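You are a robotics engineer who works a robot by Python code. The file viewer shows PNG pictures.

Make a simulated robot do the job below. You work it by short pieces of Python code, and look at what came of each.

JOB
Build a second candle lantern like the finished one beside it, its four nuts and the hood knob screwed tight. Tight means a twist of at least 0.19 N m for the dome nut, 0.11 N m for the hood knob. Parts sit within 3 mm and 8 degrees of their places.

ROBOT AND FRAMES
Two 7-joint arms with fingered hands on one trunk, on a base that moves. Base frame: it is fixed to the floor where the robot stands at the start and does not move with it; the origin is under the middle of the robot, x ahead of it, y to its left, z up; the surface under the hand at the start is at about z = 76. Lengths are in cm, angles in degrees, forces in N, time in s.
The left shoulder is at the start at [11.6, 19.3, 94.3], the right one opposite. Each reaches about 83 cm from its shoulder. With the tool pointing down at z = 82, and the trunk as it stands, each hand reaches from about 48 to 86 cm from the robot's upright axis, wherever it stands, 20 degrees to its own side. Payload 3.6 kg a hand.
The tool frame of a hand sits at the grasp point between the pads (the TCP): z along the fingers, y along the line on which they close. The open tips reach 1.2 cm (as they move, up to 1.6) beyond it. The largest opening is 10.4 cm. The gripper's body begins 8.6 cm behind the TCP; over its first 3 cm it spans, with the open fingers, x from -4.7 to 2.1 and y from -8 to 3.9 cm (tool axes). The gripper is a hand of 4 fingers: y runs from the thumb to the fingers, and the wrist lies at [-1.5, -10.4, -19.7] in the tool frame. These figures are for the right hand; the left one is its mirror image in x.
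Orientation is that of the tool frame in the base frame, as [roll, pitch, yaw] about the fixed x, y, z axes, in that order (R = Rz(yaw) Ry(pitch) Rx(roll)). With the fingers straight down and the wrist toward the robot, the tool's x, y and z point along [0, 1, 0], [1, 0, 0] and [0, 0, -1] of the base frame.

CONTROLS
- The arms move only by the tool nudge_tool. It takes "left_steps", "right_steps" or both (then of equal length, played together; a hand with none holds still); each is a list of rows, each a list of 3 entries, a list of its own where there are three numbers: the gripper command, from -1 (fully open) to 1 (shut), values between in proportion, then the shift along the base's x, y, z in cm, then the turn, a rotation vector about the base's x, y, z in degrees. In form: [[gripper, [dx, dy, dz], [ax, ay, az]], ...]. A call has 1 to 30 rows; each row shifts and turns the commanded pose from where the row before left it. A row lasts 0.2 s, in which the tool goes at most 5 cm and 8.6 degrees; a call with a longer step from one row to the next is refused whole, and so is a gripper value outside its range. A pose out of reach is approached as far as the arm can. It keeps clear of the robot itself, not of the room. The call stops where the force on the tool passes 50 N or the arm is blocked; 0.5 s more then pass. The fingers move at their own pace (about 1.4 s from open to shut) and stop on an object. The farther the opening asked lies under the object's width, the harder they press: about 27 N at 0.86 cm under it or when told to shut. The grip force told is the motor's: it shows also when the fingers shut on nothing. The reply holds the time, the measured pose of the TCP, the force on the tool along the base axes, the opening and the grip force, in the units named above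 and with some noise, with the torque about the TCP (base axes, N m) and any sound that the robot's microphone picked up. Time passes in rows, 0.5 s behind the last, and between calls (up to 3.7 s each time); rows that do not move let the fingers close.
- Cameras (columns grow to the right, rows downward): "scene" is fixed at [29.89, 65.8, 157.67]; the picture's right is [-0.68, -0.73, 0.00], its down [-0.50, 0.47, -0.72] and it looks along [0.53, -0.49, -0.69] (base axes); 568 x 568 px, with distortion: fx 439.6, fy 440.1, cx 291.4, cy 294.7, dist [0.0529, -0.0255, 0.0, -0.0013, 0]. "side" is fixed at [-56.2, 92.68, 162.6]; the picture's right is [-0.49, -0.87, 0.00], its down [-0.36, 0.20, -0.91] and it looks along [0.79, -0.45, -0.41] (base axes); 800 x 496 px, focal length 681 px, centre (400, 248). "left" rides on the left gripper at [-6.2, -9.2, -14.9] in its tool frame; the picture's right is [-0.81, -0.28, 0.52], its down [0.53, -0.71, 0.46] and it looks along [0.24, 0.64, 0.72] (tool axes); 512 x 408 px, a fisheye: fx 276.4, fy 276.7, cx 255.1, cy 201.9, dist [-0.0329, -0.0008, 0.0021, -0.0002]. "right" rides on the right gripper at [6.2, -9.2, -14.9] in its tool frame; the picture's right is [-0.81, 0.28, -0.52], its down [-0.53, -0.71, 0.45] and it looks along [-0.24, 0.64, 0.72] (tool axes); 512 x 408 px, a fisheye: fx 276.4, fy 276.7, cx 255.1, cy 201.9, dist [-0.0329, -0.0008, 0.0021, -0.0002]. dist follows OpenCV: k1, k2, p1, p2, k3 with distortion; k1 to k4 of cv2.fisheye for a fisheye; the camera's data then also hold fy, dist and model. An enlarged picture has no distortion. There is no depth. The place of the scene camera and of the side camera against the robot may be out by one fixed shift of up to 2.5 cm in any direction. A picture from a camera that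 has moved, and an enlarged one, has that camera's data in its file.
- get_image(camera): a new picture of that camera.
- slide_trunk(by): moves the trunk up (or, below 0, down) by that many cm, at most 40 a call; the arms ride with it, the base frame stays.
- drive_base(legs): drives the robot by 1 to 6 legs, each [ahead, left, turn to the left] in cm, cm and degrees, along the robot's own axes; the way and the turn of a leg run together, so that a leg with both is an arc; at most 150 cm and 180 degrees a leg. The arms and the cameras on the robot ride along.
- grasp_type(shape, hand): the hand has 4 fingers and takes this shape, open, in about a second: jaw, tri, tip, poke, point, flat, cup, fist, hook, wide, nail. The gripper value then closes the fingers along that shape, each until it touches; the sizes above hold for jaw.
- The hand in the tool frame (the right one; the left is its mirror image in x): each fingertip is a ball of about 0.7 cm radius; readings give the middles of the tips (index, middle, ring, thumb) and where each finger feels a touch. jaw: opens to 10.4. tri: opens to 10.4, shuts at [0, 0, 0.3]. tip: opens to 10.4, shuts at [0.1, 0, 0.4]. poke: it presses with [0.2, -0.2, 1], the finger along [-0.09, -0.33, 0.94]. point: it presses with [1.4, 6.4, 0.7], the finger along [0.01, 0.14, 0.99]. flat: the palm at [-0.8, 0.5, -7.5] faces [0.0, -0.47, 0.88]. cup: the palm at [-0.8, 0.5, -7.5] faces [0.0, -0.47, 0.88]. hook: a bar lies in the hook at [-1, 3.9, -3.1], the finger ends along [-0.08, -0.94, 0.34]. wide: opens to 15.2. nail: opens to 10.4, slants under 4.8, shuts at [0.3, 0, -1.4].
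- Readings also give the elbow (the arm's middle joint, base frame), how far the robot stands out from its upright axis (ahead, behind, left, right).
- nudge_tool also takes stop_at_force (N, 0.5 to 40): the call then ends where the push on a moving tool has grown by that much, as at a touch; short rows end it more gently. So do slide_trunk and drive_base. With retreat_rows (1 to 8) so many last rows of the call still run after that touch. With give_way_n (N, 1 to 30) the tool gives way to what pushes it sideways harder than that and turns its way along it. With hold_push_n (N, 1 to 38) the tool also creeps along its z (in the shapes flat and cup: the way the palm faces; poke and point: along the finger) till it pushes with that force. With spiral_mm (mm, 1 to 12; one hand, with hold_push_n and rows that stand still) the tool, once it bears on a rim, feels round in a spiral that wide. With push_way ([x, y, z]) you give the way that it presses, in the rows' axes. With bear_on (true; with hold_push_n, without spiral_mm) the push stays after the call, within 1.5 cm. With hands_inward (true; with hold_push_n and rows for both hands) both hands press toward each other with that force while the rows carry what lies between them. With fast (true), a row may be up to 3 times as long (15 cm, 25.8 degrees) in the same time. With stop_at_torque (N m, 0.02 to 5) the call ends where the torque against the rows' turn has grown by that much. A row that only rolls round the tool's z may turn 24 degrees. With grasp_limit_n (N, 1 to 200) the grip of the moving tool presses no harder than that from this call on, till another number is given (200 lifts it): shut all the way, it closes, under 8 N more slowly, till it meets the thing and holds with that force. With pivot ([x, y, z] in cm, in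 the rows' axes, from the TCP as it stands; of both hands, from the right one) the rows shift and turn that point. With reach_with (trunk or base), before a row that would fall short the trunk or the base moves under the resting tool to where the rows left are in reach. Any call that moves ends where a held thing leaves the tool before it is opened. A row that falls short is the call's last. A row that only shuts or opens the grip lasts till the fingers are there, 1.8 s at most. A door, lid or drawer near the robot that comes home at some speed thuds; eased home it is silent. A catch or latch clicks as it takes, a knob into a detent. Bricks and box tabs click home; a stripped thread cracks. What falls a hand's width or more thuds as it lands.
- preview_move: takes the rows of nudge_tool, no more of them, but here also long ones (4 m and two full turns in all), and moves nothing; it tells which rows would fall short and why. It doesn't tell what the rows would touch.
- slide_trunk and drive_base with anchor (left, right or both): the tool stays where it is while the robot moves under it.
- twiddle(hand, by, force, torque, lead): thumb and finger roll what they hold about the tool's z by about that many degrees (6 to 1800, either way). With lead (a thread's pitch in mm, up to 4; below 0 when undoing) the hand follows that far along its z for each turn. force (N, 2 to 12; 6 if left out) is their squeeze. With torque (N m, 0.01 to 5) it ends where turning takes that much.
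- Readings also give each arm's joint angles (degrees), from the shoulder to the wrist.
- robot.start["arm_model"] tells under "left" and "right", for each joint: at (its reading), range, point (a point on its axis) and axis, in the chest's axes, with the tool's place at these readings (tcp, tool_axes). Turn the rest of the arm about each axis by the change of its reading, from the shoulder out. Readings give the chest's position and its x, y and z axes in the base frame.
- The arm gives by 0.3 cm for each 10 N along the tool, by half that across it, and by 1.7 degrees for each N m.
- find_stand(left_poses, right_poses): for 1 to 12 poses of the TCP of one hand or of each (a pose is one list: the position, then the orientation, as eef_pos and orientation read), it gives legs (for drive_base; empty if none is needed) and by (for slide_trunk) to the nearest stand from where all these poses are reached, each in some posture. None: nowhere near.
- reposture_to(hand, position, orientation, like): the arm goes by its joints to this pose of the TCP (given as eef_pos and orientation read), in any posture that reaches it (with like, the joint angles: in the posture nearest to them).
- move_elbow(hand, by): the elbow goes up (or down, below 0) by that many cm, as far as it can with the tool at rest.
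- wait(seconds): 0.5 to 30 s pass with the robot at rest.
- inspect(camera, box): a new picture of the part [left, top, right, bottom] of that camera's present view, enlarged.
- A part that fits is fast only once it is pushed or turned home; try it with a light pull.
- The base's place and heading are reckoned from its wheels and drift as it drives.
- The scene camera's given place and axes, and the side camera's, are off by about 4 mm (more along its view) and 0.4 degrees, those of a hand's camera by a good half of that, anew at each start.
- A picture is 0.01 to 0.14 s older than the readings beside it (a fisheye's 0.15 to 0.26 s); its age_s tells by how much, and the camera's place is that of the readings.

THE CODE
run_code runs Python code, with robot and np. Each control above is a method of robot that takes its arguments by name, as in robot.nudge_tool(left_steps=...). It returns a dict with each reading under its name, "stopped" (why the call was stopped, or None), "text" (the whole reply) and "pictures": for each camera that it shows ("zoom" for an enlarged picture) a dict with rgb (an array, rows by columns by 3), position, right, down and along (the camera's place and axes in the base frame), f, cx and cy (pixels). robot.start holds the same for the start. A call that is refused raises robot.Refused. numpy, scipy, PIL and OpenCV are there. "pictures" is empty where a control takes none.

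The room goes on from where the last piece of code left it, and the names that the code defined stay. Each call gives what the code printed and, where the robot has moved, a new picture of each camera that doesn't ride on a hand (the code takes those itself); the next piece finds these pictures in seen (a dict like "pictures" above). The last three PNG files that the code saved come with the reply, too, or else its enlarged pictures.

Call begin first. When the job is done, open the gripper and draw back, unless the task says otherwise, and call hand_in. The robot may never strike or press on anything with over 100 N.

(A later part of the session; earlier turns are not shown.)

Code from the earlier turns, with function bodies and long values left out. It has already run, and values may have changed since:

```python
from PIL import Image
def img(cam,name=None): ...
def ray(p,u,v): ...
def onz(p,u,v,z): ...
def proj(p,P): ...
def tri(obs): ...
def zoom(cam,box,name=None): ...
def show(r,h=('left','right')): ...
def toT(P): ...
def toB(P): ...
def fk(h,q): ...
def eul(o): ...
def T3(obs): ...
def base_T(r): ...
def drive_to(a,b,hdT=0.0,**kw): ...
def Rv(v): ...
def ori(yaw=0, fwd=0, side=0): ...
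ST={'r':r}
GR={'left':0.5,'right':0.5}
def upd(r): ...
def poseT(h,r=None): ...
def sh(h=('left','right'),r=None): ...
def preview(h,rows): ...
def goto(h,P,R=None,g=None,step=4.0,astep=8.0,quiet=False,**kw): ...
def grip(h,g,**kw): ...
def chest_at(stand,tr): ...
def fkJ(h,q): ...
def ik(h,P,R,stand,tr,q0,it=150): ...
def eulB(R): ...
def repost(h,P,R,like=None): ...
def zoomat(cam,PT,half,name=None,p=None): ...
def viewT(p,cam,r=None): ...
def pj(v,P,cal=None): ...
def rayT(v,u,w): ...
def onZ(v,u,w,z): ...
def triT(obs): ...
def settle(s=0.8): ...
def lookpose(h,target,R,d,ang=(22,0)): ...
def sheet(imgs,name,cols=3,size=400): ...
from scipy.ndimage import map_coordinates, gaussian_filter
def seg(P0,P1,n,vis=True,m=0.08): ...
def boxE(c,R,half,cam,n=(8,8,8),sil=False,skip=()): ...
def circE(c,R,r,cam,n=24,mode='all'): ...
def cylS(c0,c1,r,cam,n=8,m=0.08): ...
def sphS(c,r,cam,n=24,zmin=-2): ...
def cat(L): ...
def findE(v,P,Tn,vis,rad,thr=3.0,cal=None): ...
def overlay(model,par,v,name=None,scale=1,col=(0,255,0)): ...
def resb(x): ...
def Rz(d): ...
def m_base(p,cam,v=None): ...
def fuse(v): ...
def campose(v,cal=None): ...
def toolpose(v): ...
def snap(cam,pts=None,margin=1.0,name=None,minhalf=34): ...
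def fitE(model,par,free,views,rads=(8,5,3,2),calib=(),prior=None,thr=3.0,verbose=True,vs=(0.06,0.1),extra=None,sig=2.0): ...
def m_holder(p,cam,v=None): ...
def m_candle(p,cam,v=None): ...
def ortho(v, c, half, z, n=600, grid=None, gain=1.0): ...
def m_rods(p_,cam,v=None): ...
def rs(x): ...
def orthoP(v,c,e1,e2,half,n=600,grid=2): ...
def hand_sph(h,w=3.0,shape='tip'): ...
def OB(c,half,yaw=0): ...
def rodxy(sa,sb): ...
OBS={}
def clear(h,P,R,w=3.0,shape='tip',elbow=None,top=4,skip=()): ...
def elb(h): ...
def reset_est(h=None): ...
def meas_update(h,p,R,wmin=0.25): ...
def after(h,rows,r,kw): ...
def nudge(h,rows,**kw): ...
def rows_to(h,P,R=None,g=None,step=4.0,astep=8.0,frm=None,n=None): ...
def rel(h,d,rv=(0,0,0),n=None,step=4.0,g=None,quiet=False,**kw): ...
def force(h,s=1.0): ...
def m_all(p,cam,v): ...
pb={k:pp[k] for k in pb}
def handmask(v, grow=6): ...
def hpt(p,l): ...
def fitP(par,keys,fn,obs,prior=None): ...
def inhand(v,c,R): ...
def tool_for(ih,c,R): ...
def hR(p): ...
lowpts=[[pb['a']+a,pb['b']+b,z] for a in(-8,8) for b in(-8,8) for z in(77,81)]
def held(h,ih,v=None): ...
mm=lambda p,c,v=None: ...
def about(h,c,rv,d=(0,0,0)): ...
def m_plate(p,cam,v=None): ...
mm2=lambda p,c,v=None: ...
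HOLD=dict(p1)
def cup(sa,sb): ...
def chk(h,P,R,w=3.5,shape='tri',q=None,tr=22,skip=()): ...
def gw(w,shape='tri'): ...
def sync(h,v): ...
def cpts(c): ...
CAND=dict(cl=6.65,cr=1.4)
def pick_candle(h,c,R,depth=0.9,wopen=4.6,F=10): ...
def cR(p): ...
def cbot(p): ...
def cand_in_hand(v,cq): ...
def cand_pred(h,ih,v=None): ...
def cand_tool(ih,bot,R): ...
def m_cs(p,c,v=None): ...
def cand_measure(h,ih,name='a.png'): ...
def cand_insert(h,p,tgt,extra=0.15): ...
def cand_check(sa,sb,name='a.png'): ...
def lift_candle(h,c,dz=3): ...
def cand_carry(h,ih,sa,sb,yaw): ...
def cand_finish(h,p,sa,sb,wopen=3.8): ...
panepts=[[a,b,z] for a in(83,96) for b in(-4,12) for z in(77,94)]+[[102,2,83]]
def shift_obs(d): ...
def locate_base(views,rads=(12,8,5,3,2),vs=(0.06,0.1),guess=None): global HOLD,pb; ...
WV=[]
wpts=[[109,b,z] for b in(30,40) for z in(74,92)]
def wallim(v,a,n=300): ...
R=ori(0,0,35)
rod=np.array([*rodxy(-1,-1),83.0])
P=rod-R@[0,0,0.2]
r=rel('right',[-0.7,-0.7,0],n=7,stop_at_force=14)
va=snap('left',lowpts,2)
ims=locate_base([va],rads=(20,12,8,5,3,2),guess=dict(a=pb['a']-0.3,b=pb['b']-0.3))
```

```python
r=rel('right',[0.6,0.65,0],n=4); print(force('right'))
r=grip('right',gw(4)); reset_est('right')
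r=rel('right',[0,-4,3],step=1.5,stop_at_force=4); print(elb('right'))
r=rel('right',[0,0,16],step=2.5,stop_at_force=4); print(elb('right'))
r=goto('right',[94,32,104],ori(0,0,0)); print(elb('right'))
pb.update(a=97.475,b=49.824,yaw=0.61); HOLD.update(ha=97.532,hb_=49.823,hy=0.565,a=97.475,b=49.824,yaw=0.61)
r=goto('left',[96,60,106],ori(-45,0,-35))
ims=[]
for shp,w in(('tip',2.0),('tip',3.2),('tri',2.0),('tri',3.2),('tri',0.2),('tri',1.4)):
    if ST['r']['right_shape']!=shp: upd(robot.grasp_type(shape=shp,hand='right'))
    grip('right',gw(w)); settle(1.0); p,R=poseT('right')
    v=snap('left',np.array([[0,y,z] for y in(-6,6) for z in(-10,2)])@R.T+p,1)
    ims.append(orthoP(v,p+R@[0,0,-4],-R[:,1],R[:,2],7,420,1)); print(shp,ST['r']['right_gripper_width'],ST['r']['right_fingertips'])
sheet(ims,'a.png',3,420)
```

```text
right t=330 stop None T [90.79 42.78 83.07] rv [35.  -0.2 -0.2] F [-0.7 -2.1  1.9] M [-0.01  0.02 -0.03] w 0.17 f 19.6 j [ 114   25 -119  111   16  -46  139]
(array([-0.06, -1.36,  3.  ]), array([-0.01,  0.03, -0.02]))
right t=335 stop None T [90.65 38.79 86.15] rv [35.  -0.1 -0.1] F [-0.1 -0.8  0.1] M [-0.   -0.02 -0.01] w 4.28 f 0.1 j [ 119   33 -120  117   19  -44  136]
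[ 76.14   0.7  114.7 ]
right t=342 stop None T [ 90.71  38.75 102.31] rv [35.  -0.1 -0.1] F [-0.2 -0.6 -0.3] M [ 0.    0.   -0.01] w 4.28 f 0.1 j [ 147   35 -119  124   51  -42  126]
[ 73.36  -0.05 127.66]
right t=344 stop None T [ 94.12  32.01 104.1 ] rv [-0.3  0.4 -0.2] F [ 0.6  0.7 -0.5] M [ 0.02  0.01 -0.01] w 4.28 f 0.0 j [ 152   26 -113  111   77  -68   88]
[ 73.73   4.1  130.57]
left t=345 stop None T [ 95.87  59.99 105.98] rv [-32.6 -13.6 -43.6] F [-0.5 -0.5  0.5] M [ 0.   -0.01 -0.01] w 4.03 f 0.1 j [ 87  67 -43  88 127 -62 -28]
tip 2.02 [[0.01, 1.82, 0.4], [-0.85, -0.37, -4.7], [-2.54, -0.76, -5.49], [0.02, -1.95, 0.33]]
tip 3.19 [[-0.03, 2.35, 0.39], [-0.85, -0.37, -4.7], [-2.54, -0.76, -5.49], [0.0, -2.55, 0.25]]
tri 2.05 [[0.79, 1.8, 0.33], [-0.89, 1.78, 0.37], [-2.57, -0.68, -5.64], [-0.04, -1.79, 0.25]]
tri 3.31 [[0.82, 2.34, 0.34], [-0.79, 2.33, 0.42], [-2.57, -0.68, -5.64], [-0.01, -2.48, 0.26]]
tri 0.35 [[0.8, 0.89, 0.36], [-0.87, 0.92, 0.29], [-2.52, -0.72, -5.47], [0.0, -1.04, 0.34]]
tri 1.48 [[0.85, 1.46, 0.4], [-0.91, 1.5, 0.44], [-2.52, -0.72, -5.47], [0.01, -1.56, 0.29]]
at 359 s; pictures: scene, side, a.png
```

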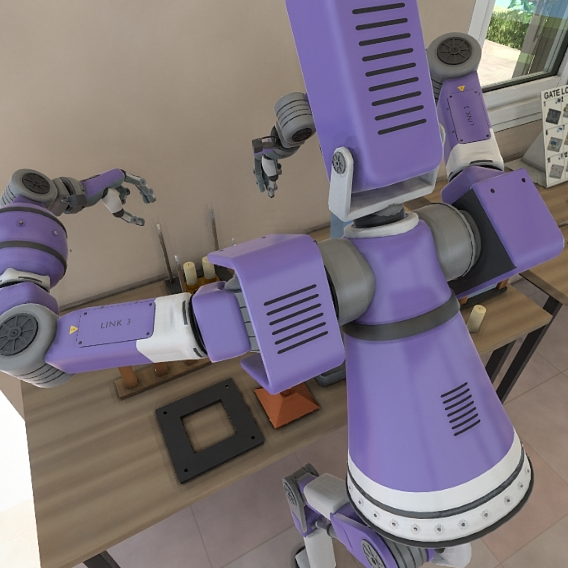

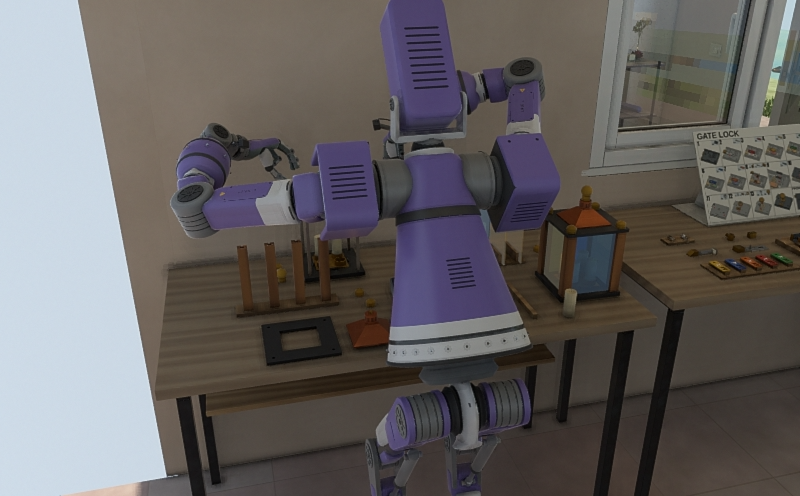

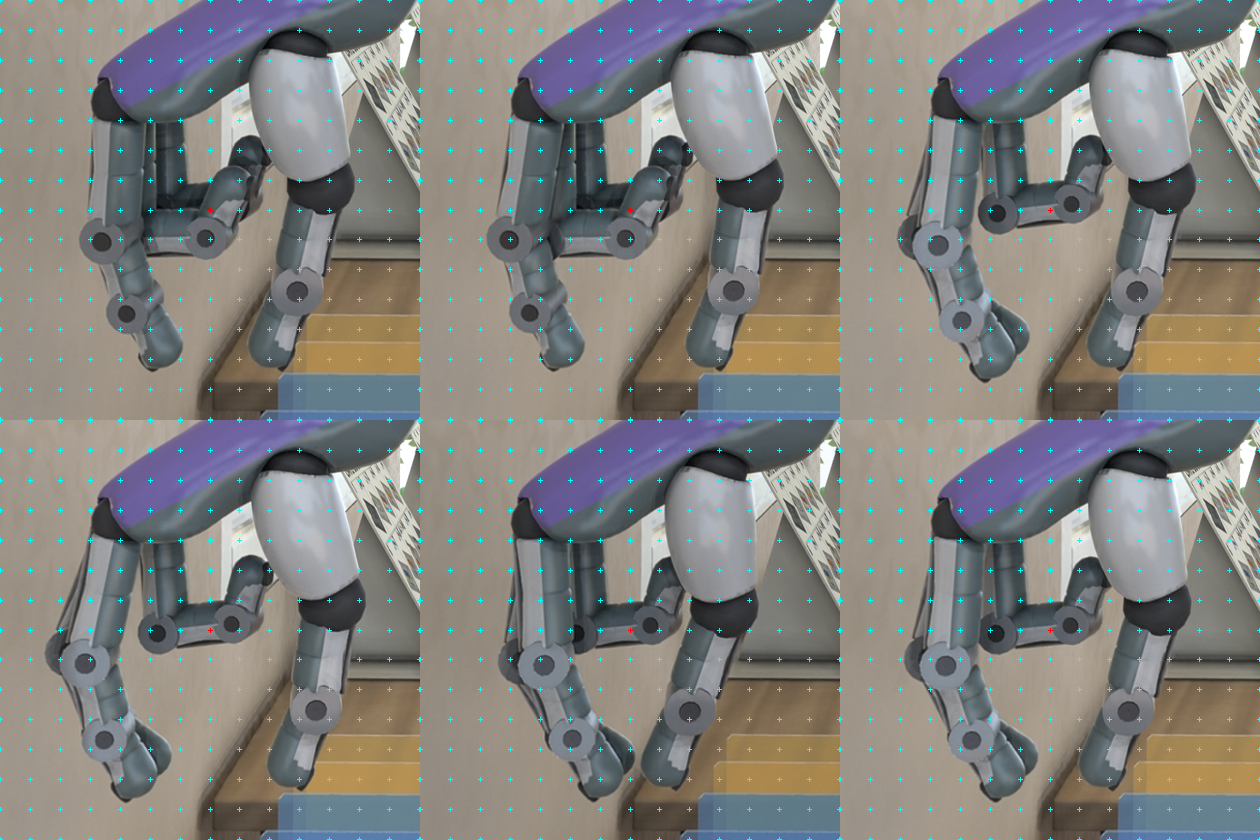

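```python
def hand_sph(h,w=3.0,shape='tip'):
    S=[(6.6,-10.2,-16,1.7),(2.5,-8.6,-14.6,.8),(4,-9.1,-15,.8),(5.2,-9.6,-15.4,.8),(-1.5,-6.3,-14,3.3),(-1.5,-8.3,-16.8,3.2),(-1.5,-10.4,-19.7,4.8),(0.6,-2.9,-8.0,1.6),(0.4,-3.3,-6.3,1.5)]
    for x in(-3.0,-1.2,0.6): S+=[(x,-4,-11.5,1.8),(x,-1.5,-10.5,1.7),(x,1,-9.2,1.5),(x,2.9,-8,1.0)]
    y=w/2+0.8
    S+=[(0.3,-(3.4+0.12*w),-4.7,1.0),(0,-(2.1+0.34*w),-1.4,0.9),(0,-y,0.3,.75)]
    xs={'tip':[0.2],'tri':[0.85,-0.85],'jaw':[0.6,-1.1,-2.8]}[shape]
    for i,x in enumerate(xs):
        yp=2.5+0.38*w if i==0 else 3.75+0.42*w
        S+=[(x,y,0.4,.72),(x,y+0.9,-0.7,.7),(x,yp,-3,.8),(x,(yp+3.1)/2,-5.5,.8)]
    for x in {'tip':[-0.9,-2.5],'tri':[-2.5],'jaw':[]}[shape]: S+=[(x,2.0,-3.3,.75),(x,0.0,-3.4,.75),(x,-0.7,-5,.7)]
    S=np.array(S,float)
    if h=='left': S[:,0]*=-1
    return S
def oriY(yaw,ty=0,tx=0):
    # yaw about vertical, then lean about the tool's own y (pinch axis) and x
    return ori(yaw)@Rv([0,ty,0])@Rv([tx,0,0])
STAND=(41.3,12)
for yaw in(-50,-65,-80):
    for ty in(-8,0,8): 
        R=oriY(yaw,ty); print('c2 L',yaw,ty,R[:,2],chk('left',[101.55,2.06,82.3],R,4.2))
STAND=(18,18)
for yaw in(-40,45,70):
    for ty in(-12,0,12):
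        R=oriY(yaw,ty); print('c4 R',yaw,ty,R[:,2],chk('right',[53.7,-3.3,82.3],R,4.2))
STAND=(41.3,35.2)
```

```text
c2 L -50 -8 [-0.11 -0.09 -0.99] (0.0, [96, 8, -77, 60, 75, -50, -1], [(1.4, 'panes', 4), (1.5, 'wall', 12), (12.0, 'rodFR', 40)])
c2 L -50 0 [ 0.  0. -1.] (0.0, [96, 9, -79, 66, 63, -51, 7], [(0.5, 'panes', 4), (2.3, 'wall', 12), (12.4, 'rodFR', 40)])
c2 L -50 8 [ 0.11  0.09 -0.99] (0.0, [95, 8, -80, 70, 51, -53, 13], [(-0.7, 'panes', 17), (2.8, 'wall', 30), (12.0, 'model', 0)])
c2 L -65 -8 [-0.13 -0.06 -0.99] (0.0, [96, 3, -73, 47, 88, -56, -29], [(1.5, 'wall', 12), (2.8, 'panes', 17), (14.2, 'rodFR', 40)])
c2 L -65 0 [ 0.  0. -1.] (0.0, [96, 7, -76, 58, 78, -52, -21], [(1.3, 'panes', 17), (2.5, 'wall', 12), (13.0, 'rodFR', 40)])
c2 L -65 8 [ 0.13  0.06 -0.99] (0.0, [96, 9, -79, 66, 66, -50, -12], [(-0.1, 'panes', 17), (3.5, 'wall', 12), (12.0, 'rodFR', 40)])
c2 L -80 -8 [-0.14 -0.02 -0.99] (0.01, [100, -9, -69, 20, 98, -67, -60], [(0.3, 'wall', 6), (3.8, 'panes', 8), (18.7, 'rodFR', 38)])
c2 L -80 0 [ 0.  0. -1.] (0.0, [97, 2, -72, 45, 90, -59, -48], [(2.3, 'panes', 17), (2.8, 'wall', 11), (14.9, 'rodFR', 40)])
c2 L -80 8 [ 0.14  0.02 -0.99] (0.0, [96, 7, -75, 58, 80, -53, -40], [(0.7, 'panes', 17), (4.1, 'wall', 11), (12.5, 'rodFR', 40)])
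c4 R -40 -12 [-0.13 -0.16 -0.98] (0.0, [132, 33, -140, 138, 53, -91, 148], [(1.6, 'model', 30), (8.4, 'modelhood', 20), (11.3, 'modeltop', 20)])
c4 R -40 0 [ 0.  0. -1.] (0.69, [130, 41, -142, 142, 40, -89, 152], [(2.0, 'model', 26), (8.5, 'modelhood', 20), (11.4, 'modeltop', 20)])
c4 R -40 12 [ 0.13  0.16 -0.98] (2.5, [128, 49, -144, 142, 26, -83, 154], [(2.4, 'model', 30), (9.1, 'modelhood', 20), (11.8, 'modeltop', 20)])
c4 R 45 -12 [ 0.15 -0.15 -0.98] (0.08, [134, 79, -145, 142, 21, -39, 44], [(3.2, 'model', 12), (8.9, 'modelhood', 11), (12.1, 'modeltop', 11)])
c4 R 45 0 [ 0.  0. -1.] (0.0, [138, 82, -145, 135, 49, -29, 25], [(1.5, 'model', 12), (7.3, 'modelhood', 11), (10.3, 'modeltop', 11)])
c4 R 45 12 [-0.15  0.15 -0.98] (0.0, [139, 81, -145, 127, 87, -24, -4], [(0.2, 'model', 12), (6.2, 'modelhood', 11), (8.9, 'modeltop', 11)])
c4 R 70 -12 [ 0.2  -0.07 -0.98] (0.01, [138, 82, -145, 134, 63, -25, -15], [(3.9, 'model', 11), (8.9, 'modelhood', 10), (12.0, 'modeltop', 10)])
c4 R 70 0 [ 0.  0. -1.] (0.0, [140, 77, -145, 126, 97, -27, -37], [(2.0, 'model', 11), (6.8, 'modelhood', 10), (9.7, 'modeltop', 9)])
c4 R 70 12 [-0.2   0.07 -0.98] (0.01, [131, 74, -135, 117, 120, -36, -50], [(0.1, 'model', 11), (4.0, 'modelhood', 6), (6.2, 'modeltop', 6)])
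at 359 s; pictures: none, as the robot has not moved
```

```python
r=goto('left',[92,56,112],ori(-30,0,0),quiet=True)
r=goto('right',[90,14,120],ori(20,0,0),quiet=True); print(elb('right'),elb('left'))
def drive(a,b):
    global STAND
    r=upd(drive_to(a,b)); settle(); reset_est(); STAND=tuple(base_T(ST['r'])); return r
r=drive(41.3,12)
c2=dict(CAND,ca=101.55,cb=2.06,cz=82.8)
R=oriY(-60,0)
r=goto('left',[99,10,106],R,g=gw(4.2)); settle(); print(elb('left'))
v1=snap('left',cpts(c2),2.5); v1f=snap('left',panepts,1)
c2=fitE(m_candle,c2,['ca','cb'],[v1],rads=(30,16,8,4,2),vs=None)
def m_pane(p,cam,v=None,sil=True):
    R=Rz(p['py'])@Rv([p['pra'],p['prb'],0]); top=np.array([p['pa'],p['pb'],p['pz']])
    return boxE(top-R[:,2]*p['pH']/2,R,[p['pW']/2,p['pT']/2,p['pH']/2],cam,(12,0,14),sil=sil)
PANE=dict(pW=12.3,pH=16.8,pT=0.3,py=0,pra=0,prb=0)
panes=[dict(PANE,pa=90,pb=b,pz=93.3) for b in(11.95,6.65,1.5,-3.8)]
sheet([overlay(m_candle,c2,v1),overlay(lambda p,c,v=None:sum([m_pane(q,c) for q in panes],[]),{},v1f)],'a.png',2,512)
```

```text
[ 63.64 -10.13 125.66] [ 66.21  80.09 116.7 ]
drive None [41.5  11.57 -0.2 ]
left t=368 stop None T [ 99.01  10.01 105.82] rv [  0.1   0.3 -59.9] F [0.4 0.6 0. ] M [ 0.01 -0.02 -0.02] w 4.37 f 0.0 j [113  22 -62  84  82 -78  -2]
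[ 78.39  40.81 114.33]
ca=101.611(0.01) cb=1.814(0.01) | n,med [(48, 0.19)]
at 369 s; pictures: scene, side, a.png
```

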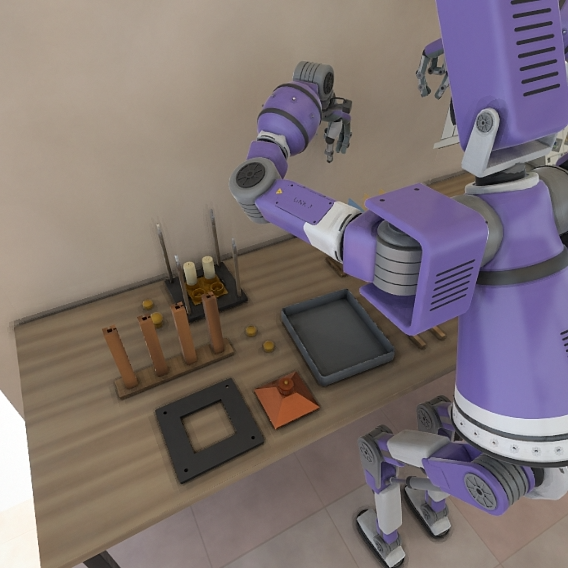

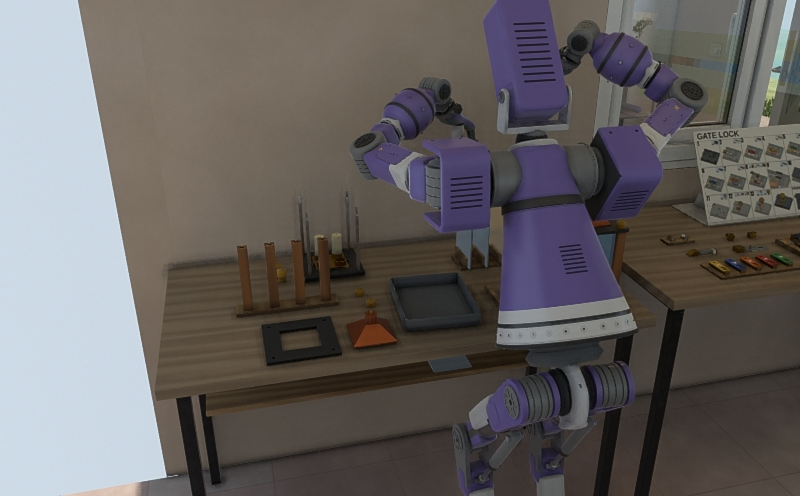

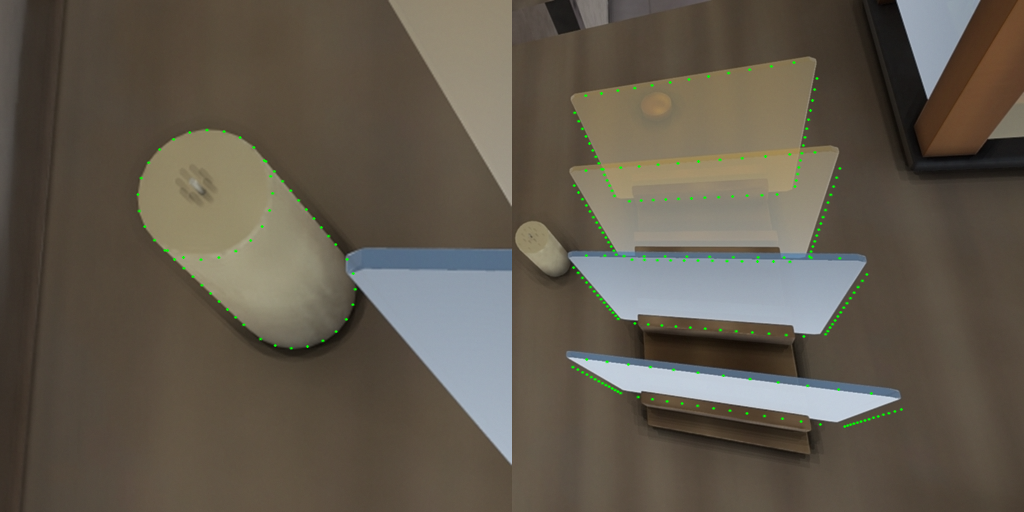

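```python
R=oriY(-70,-3)
print(chk('left',[c2['ca'],c2['cb'],82.3],R,4.2))
r=goto('left',[c2['ca'],c2['cb'],100],R,quiet=True)
r=goto('left',[c2['ca'],c2['cb'],90],R,step=2,stop_at_force=3); print(elb('left'),clear('left',*poseT('left'),4.2,'tri',elb('left')))
if not r['stopped']:
    c2,im=pick_candle('left',c2,R,wopen=4.2)
    IHl,im2=lift_candle('left',c2)
    sheet([im,im2],'a.png',2,400)
```

```text
(0.0, [94, 4, -69, 51, 81, -58, -33], [(2.2, 'wall', 12), (2.3, 'panes', 17), (13.8, 'rodFR', 40)])
left t=374 stop None T [101.78   1.86  90.06] rv [ -2.8   1.6 -70.1] F [ 0.5 -0.6  0.5] M [ 0.   -0.01 -0.02] w 4.37 f 0.0 j [100   6 -67  59  81 -64 -25]
[ 78.8   31.66 107.04] [(2.0, 'wall', 12), (3.4, 'panes', 21), (13.7, 'rodFR', 40), (19.4, 'posts', 40)]
ca=101.690(0.01) cb=1.890(0.01) | n,med [(42, 0.3)]
left t=379 stop None T [101.59   1.79  82.21] rv [ -2.4   1.6 -69.9] F [-0.4 -0.3 -0.6] M [ 0.01 -0.02  0.03] w 4.37 f 0.1 j [ 95   4 -69  52  81 -57 -32]
left t=380 stop None T [101.61   1.8   82.25] rv [ -2.3   1.7 -69.8] F [ 0.1 -0.2  0.5] M [-0.02 -0.01 -0.02] w 2.36 f 6.8 j [ 95   4 -69  52  81 -57 -32]
[[-0.82, 1.77, 0.44], [0.92, 1.7, 0.4], [2.54, -0.65, -5.55], [0.03, -2.0, 0.28]] [[-0.63, 1.15, 0.46], [0.68, 1.2, 0.35], None, [-0.02, -1.51, 0.34]]
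ca=101.586(0.04) cb=1.906(0.05) cz=85.790(0.10) cra=0.851(0.31) crb=0.613(0.24) | n,med [(25, 0.17)]
at 382 s; pictures: scene, side, a.png
```

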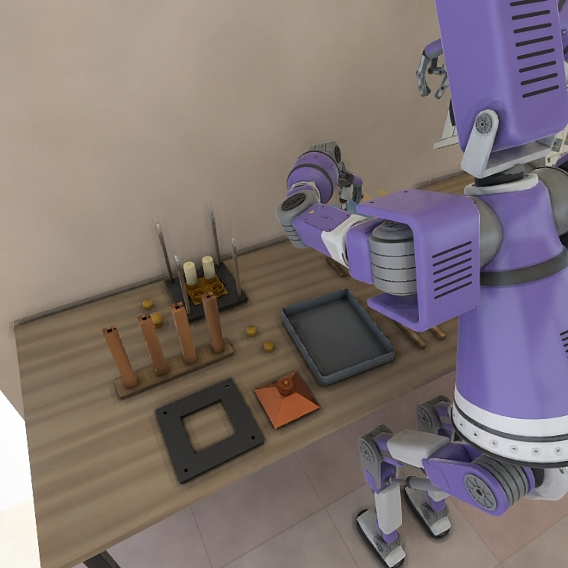

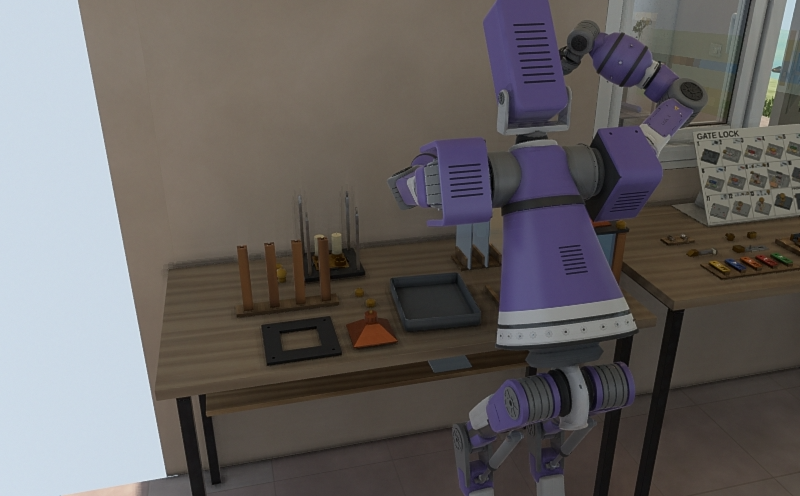

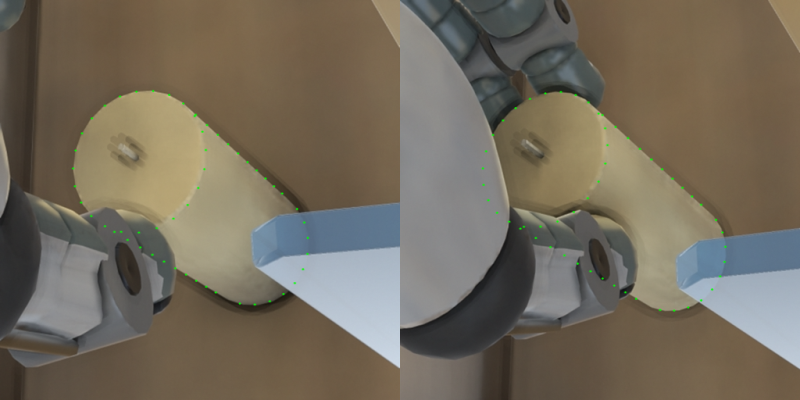

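```python
r=rel('left',[0,0,24],step=2.5,quiet=True)
r=goto('left',[92,34,111],ori(-25),step=3,astep=6)
r=drive(14,16)
if ST['r']['right_shape']!='tri': upd(robot.grasp_type(shape='tri',hand='right'))
R=oriY(65,-4)
c4=dict(CAND,ca=53.7,cb=-3.3,cz=82.8)
print(chk('right',[53,-4,112],R,4.2),chk('right',[53.7,-3.3,82.3],R,4.2))
r=goto('right',[52,-6,112],R,g=gw(4.2)); settle(); print(elb('right'))
v1=snap('right',cpts(c4)+[[62,-5,96],[62,-5,77]],3)
Image.fromarray(overlay(m_candle,c4,v1)).save('a.png')
```

```text
left t=388 stop None T [ 91.99  33.96 110.96] rv [ -0.  -0. -25.] F [ 0.4 -0.2 -1.1] M [0.04 0.04 0.03] w 1.99 f 9.9 j [114  62 -55 112  84 -85  23]
drive None [13.52 16.16 -0.4 ]
(0.0, [139, 75, -81, 123, 117, -75, -14], [(14.9, 'modeltop', 28), (16.0, 'model', 28), (16.0, 'modelhood', 28)]) (0.01, [109, 74, -108, 124, 79, -32, -18], [(2.6, 'model', 11), (7.6, 'modelhood', 10), (10.7, 'modeltop', 10)])
right t=392 stop None T [ 52.12  -6.01 112.05] rv [-3.4 -2.7 64.9] F [ 0.2 -0.   0.2] M [0.04 0.01 0.  ] w 4.14 f 0.2 j [138  79 -77 124 118 -76 -17]
[ 28.76 -33.1  119.27]
at 393 s; pictures: scene, side, a.png
```

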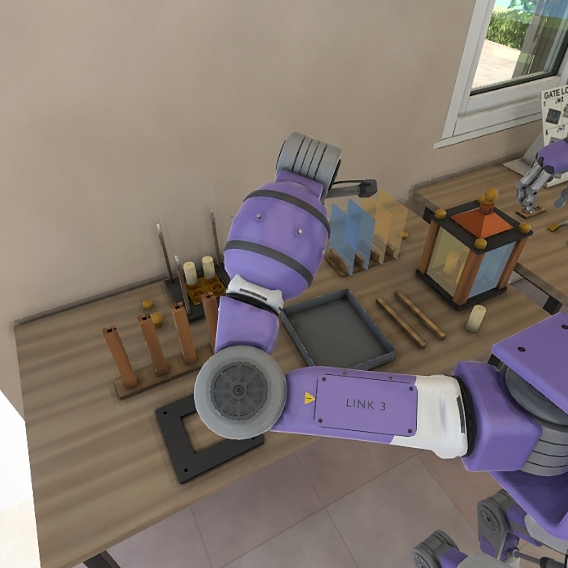

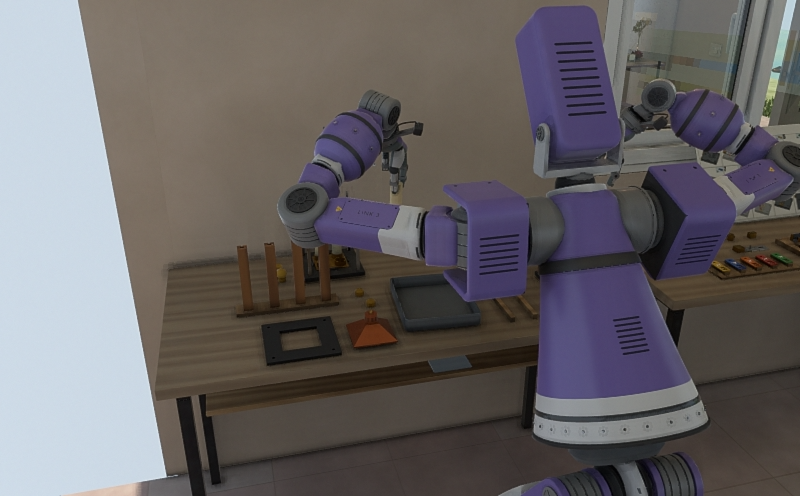

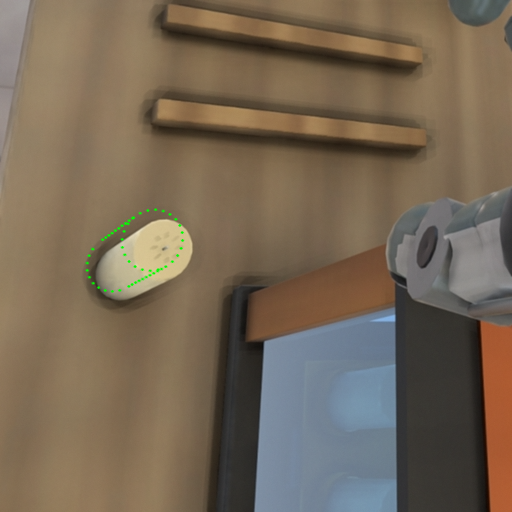

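```python
t=onZ(v1,163,249,82.8); c4.update(ca=t[0],cb=t[1])
c4=fitE(m_candle,c4,['ca','cb'],[v1],rads=(8,4,2),vs=None)
print('model front edge',onZ(v1,232,290,77.4),onZ(v1,217,505,77.4),onZ(v1,396,400,95.2),onZ(v1,396,505,95.2))
fa=onZ(v1,396,400,95.2)[0]; fb=onZ(v1,232,290,77.4)[1]
OBS['model']=OB([fa+8.6,fb-8.5,85.7],[8.6,8.6,9.7]); OBS['modelnut']=OB([fa+1.7,fb-1.7,96],[1.3,1.3,1.2])
R=oriY(70,-6); c=chk('right',[c4['ca'],c4['cb'],82.3],R,4.2); print(c)
assert c[2][0][0]>1.5
r=goto('right',[c4['ca']-1,c4['cb'],100],R,quiet=True)
r=goto('right',[c4['ca']-0.5,c4['cb'],90],R,step=2,stop_at_force=3); print(elb('right'),clear('right',*poseT('right'),4.2,'tri',elb('right')))
if not r['stopped']:
    c4,im=pick_candle('right',c4,R,wopen=4.2)
    IHr,im2=lift_candle('right',c4)
    sheet([im,im2],'a.png',2,400)
```

```text
ca=54.203(0.02) cb=-3.738(0.02) | n,med [(54, 0.14)]
model front edge [59.67 -4.89 77.4 ] [ 59.42 -14.87  77.4 ] [ 59.54 -11.12  95.2 ] [ 59.4  -14.38  95.2 ]
(0.01, [105, 74, -104, 122, 84, -34, -29], [(1.9, 'model', 11), (3.1, 'modelnut', 10), (7.2, 'modelhood', 10)])
right t=399 stop None T [53.7  -3.73 89.97] rv [-5.1 -3.3 70.1] F [ 0.1 -0.4 -0.6] M [ 0.01 -0.02  0.02] w 4.17 f 0.1 j [112  79 -97 128  92 -45 -27]
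[ 29.42 -33.16 114.76] [(3.1, 'model', 33), (3.4, 'modelnut', 11), (7.6, 'modelhood', 10), (10.6, 'modeltop', 10)]
ca=54.291(0.01) cb=-3.785(0.01) | n,med [(47, 0.34)]
right t=404 stop None T [54.29 -3.77 82.31] rv [-5.3 -4.1 69.7] F [ 0.4 -0.7  0.3] M [-0.02  0.01  0.  ] w 4.17 f 0.1 j [ 109   74 -107  123   84  -33  -28]
right t=405 stop None T [54.3  -3.75 82.32] rv [-5.2 -3.9 69.7] F [0.2 0.4 0.6] M [ 0.02  0.01 -0.03] w 1.93 f 6.7 j [ 109   74 -107  123   84  -33  -28]
[[0.87, 1.63, 0.49], [-0.99, 1.44, 0.43], [-2.52, -0.72, -5.47], [-0.01, -2.24, 0.34]] [[0.69, 1.13, 0.51], [-0.59, 0.91, 0.41], None, [-0.01, -1.6, 0.28]]
ca=54.294(0.06) cb=-3.675(0.05) cz=85.780(0.09) cra=-2.096(0.39) crb=0.070(0.28) | n,med [(28, 0.31)]
at 407 s; pictures: scene, side, a.png
```

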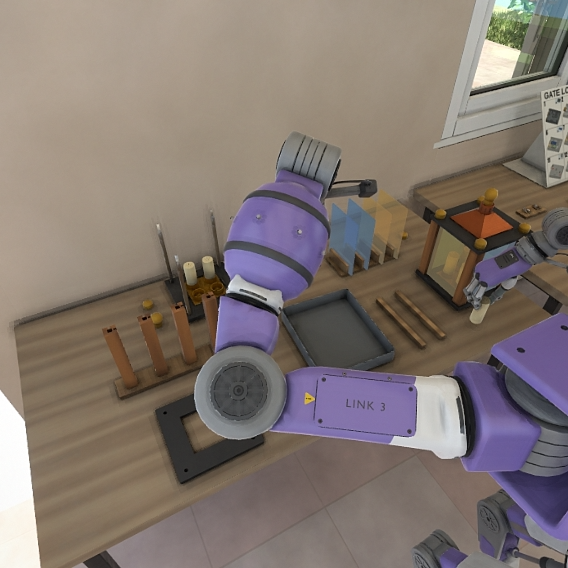

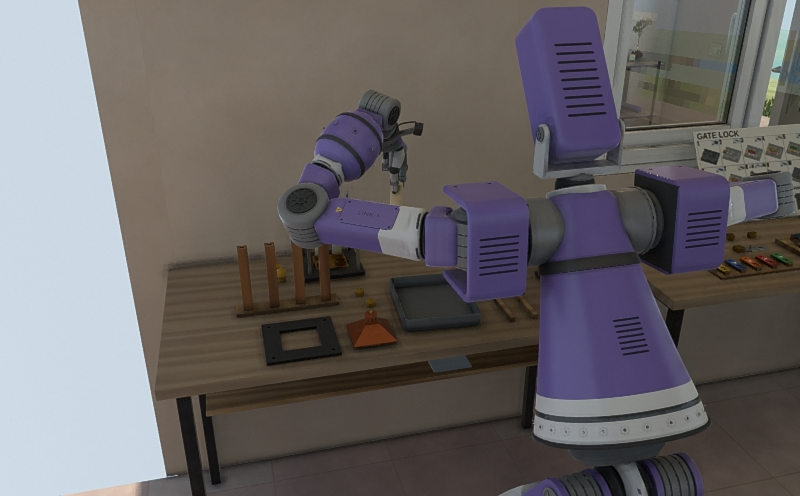

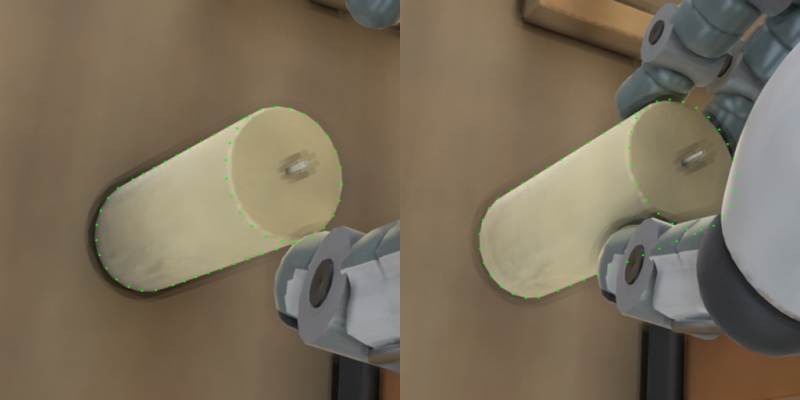

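```python
r=rel('right',[-2,0,31],step=2.5,quiet=True)
r=goto('right',[60,3,118],ori(30),step=3,astep=6); print(elb('right'),elb('left'))
r=drive(41.3,36)
OBSV={'right':([96,30,105],ori(45,0,10)),'left':([98,68,105],ori(-45,0,-10))}
r=goto('left',[96,66,108],ori(-40,0,0),step=3,astep=6,quiet=True)
r=goto('right',[94,31,108],ori(35,0,0),step=3,astep=6,quiet=True); settle(); print(elb('right'),elb('left'))
def bpts(z1=96): return [[pb['a']+a,pb['b']+b,77] for a in(-8.5,8.5) for b in(-8.5,8.5)]+[[pb['a']+a,pb['b']+b,z1] for a in(-6.8,6.8) for b in(-6.8,6.8)]
vs_=[snap('left',bpts(),1.5),snap('right',bpts(),1.5)]
ims=locate_base(vs_,rads=(16,12,8,5,3,2)); sheet(ims,'a.png',2,512)
```

```text
right t=412 stop None T [ 59.95   3.05 117.95] rv [-0.2  0.3 29.3] F [-0.3 -0.6 -0.4] M [-0.    0.01  0.  ] w 1.7 f 10.0 j [150  54 -85 113  99 -79  34]
[ 38.23 -26.57 127.05] [ 38.27  61.62 115.73]
drive None [41.83 35.85 -0.2 ]
[ 72.84  -1.24 124.24] [ 64.29  82.72 114.67]
a=97.799(0.05) b=49.097(0.06) yaw=0.066(0.08) | n,med [(346, 0.22), (353, 0.17)]
at 420 s; pictures: scene, side, a.png
```

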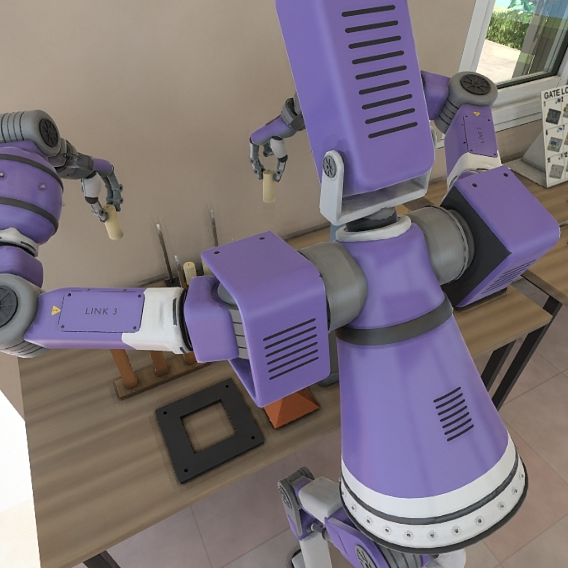

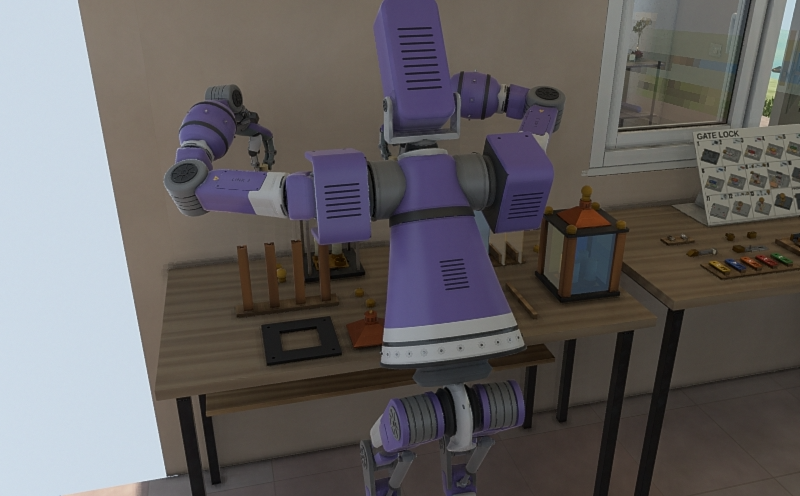

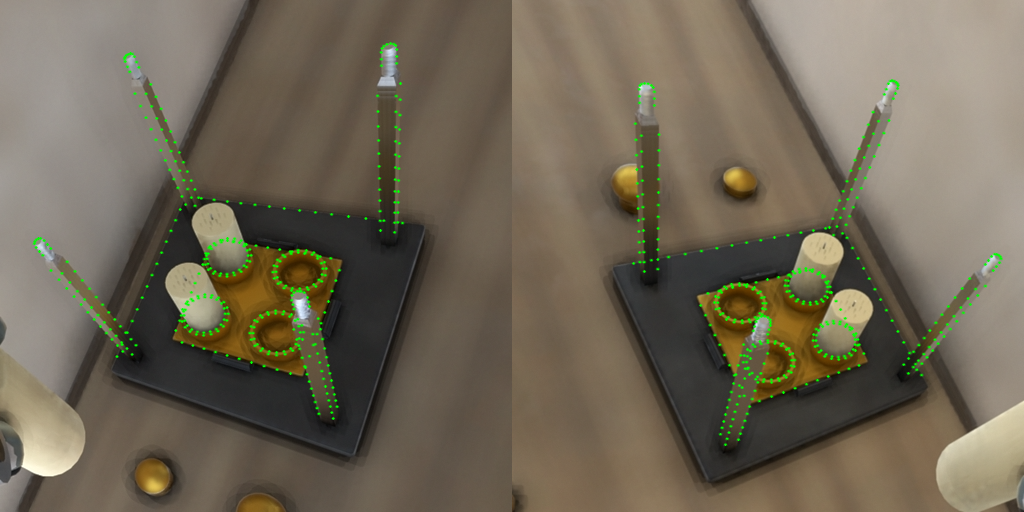

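```python
B0=(np.array([97.475,49.824,0]),0.61)
def Wp(p): return np.array([pb['a'],pb['b'],0])+Rz(pb['yaw']-B0[1])@(np.array(p,float)-B0[0])
def Wi(p): return B0[0]+Rz(B0[1]-pb['yaw'])@(np.array(p,float)-np.array([pb['a'],pb['b'],0]))
OBSW={'wall':([119.0,40,120],[10,150,80]),'panes':([90,4.1,84.7],[6.2,8.2,8.7]),'posts':([76.5,64.5,85.4],[1.3,11.3,9.3]),
'model':([68.5,-13,86],[8.9,8.9,10.7]),'modeltop':([68.5,-13,100],[2.5,2.5,5.5]),'modelhood':([68.5,-13,97],[5,5,2])}
def remap():
    for n in list(OBS):
        if not(n.startswith('rod') or n=='cb'): del OBS[n]
    for n,(c,hf) in OBSW.items(): OBS[n]=OB(Wp(c),hf,pb['yaw']-B0[1])
remap()
r=goto('left',*OBSV['left'],step=3,astep=5,quiet=True)
IHc=IHr
P,R=cand_tool(IHc,cup(-1,1)+[0,0,0.8],ori(14)); print(chk('right',P,R,2.5))
p=cand_carry('right',IHc,-1,1,14)
```

```text
(0.0, [115, -5, -108, 80, 48, -69, 85], [(-0.2, 'cb', 29), (1.6, 'rodFL', 17), (4.1, 'rodFR', 9)])
right t=432 stop None T [95.53 51.52 86.05] rv [-5.  -2.8 13.7] F [-0.2  0.3 -1.3] M [0.03 0.02 0.  ] w 1.71 f 10.1 j [105  -3 -93  81  38 -78  74]
[(0.3, 'cb', 28), (1.8, 'rodFL', 17), (4.3, 'rodBL', 30), (4.3, 'rodFR', 9)]
ca=95.450(0.02) cb=51.468(0.03) cz=86.634(0.05) cra=1.485(0.25) crb=-0.605(0.20) | n,med [(158, 0.4), (206, 0.46)]
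[95.52 51.64 79.99] [95.36 51.59 77.82]
at 433 s; pictures: scene, side, a.png
```

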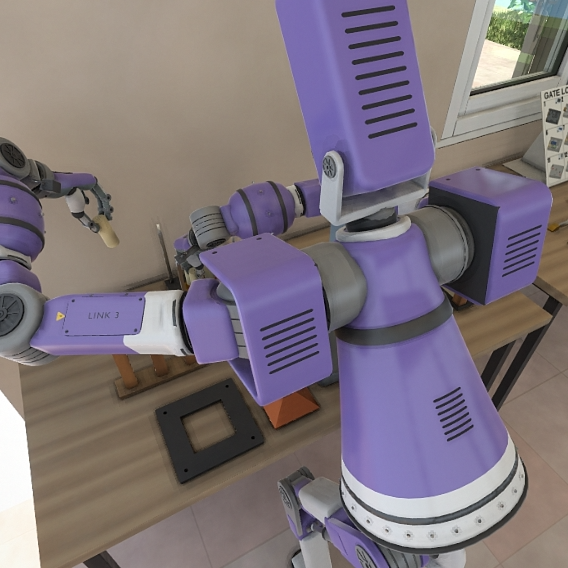

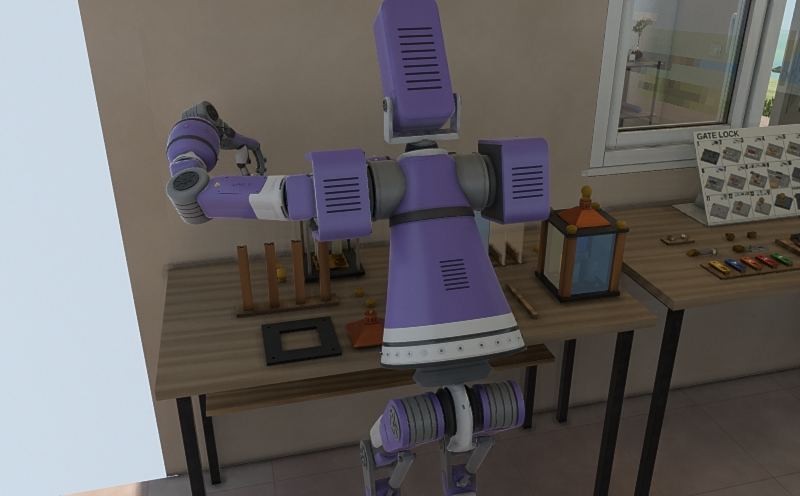

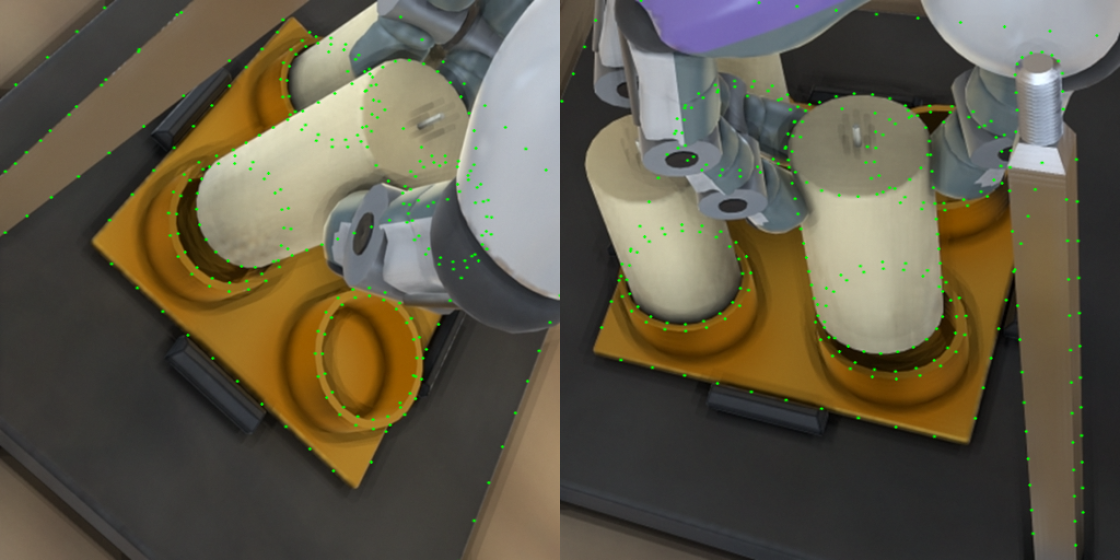

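```python
def cand_finish2(h,p,sa,sb,ih):
    r=cand_insert(h,p,cup(sa,sb)+[0,0,0.75],extra=0)
    if r['stopped']: print('touched early'); return False
    p=cand_measure(h,ih,'b.png'); print(cbot(p),cup(sa,sb))
    if cbot(p)[2]>78.95 or np.linalg.norm((cbot(p)-cup(sa,sb))[:2])>0.25: return False
    grip(h,gw(2.9)); settle(); print(ST['r'].get(h+'_touch')); r=rel(h,[0,0,3],step=0.5,stop_at_force=3,quiet=True)
    r=rel(h,[0,0,17],step=2,stop_at_force=3)
    if r['stopped']: return False
    goto(h,[OBSV[h][0][0]-3,OBSV[h][0][1],106],ori(-30 if h=='left' else 30),quiet=True); goto(h,*OBSV[h],quiet=True); settle()
    cand_check(sa,sb); return True
print(cand_finish2('right',p,-1,1,IHr))
```

```text
right t=436 stop None T [95.39 51.53 84.74] rv [-5.  -2.8 13.8] F [-0.3 -0.2 -0.6] M [-0.02  0.   -0.01] w 1.71 f 9.6 j [104  -3 -94  81  36 -78  75]
went down 1.3669061341447133 of 1.4193680365806216
ca=95.241(0.02) cb=51.453(0.03) cz=85.358(0.05) cra=1.124(0.27) crb=-0.818(0.23) | n,med [(147, 0.43), (218, 0.54)]
[95.34 51.58 78.71] [95.36 51.59 77.82]
[None, [-0.76, 4.14, -0.02], None, None]
right t=448 stop None T [ 95.38  51.43 104.8 ] rv [-5.  -2.8 13.8] F [0.4 0.7 0.4] M [0.03 0.01 0.04] w 3.12 f 0.1 j [128  -2 -85  83  60 -87  69]
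ca=95.329(0.01) cb=51.554(0.02) cz=84.755(0.03) cra=-0.091(0.49) crb=-0.016(0.25) | n,med [(228, 0.34), (227, 0.33)]
cup [95.36 51.59 77.82]
True
at 452 s; pictures: scene, side, b.png, a.png
```

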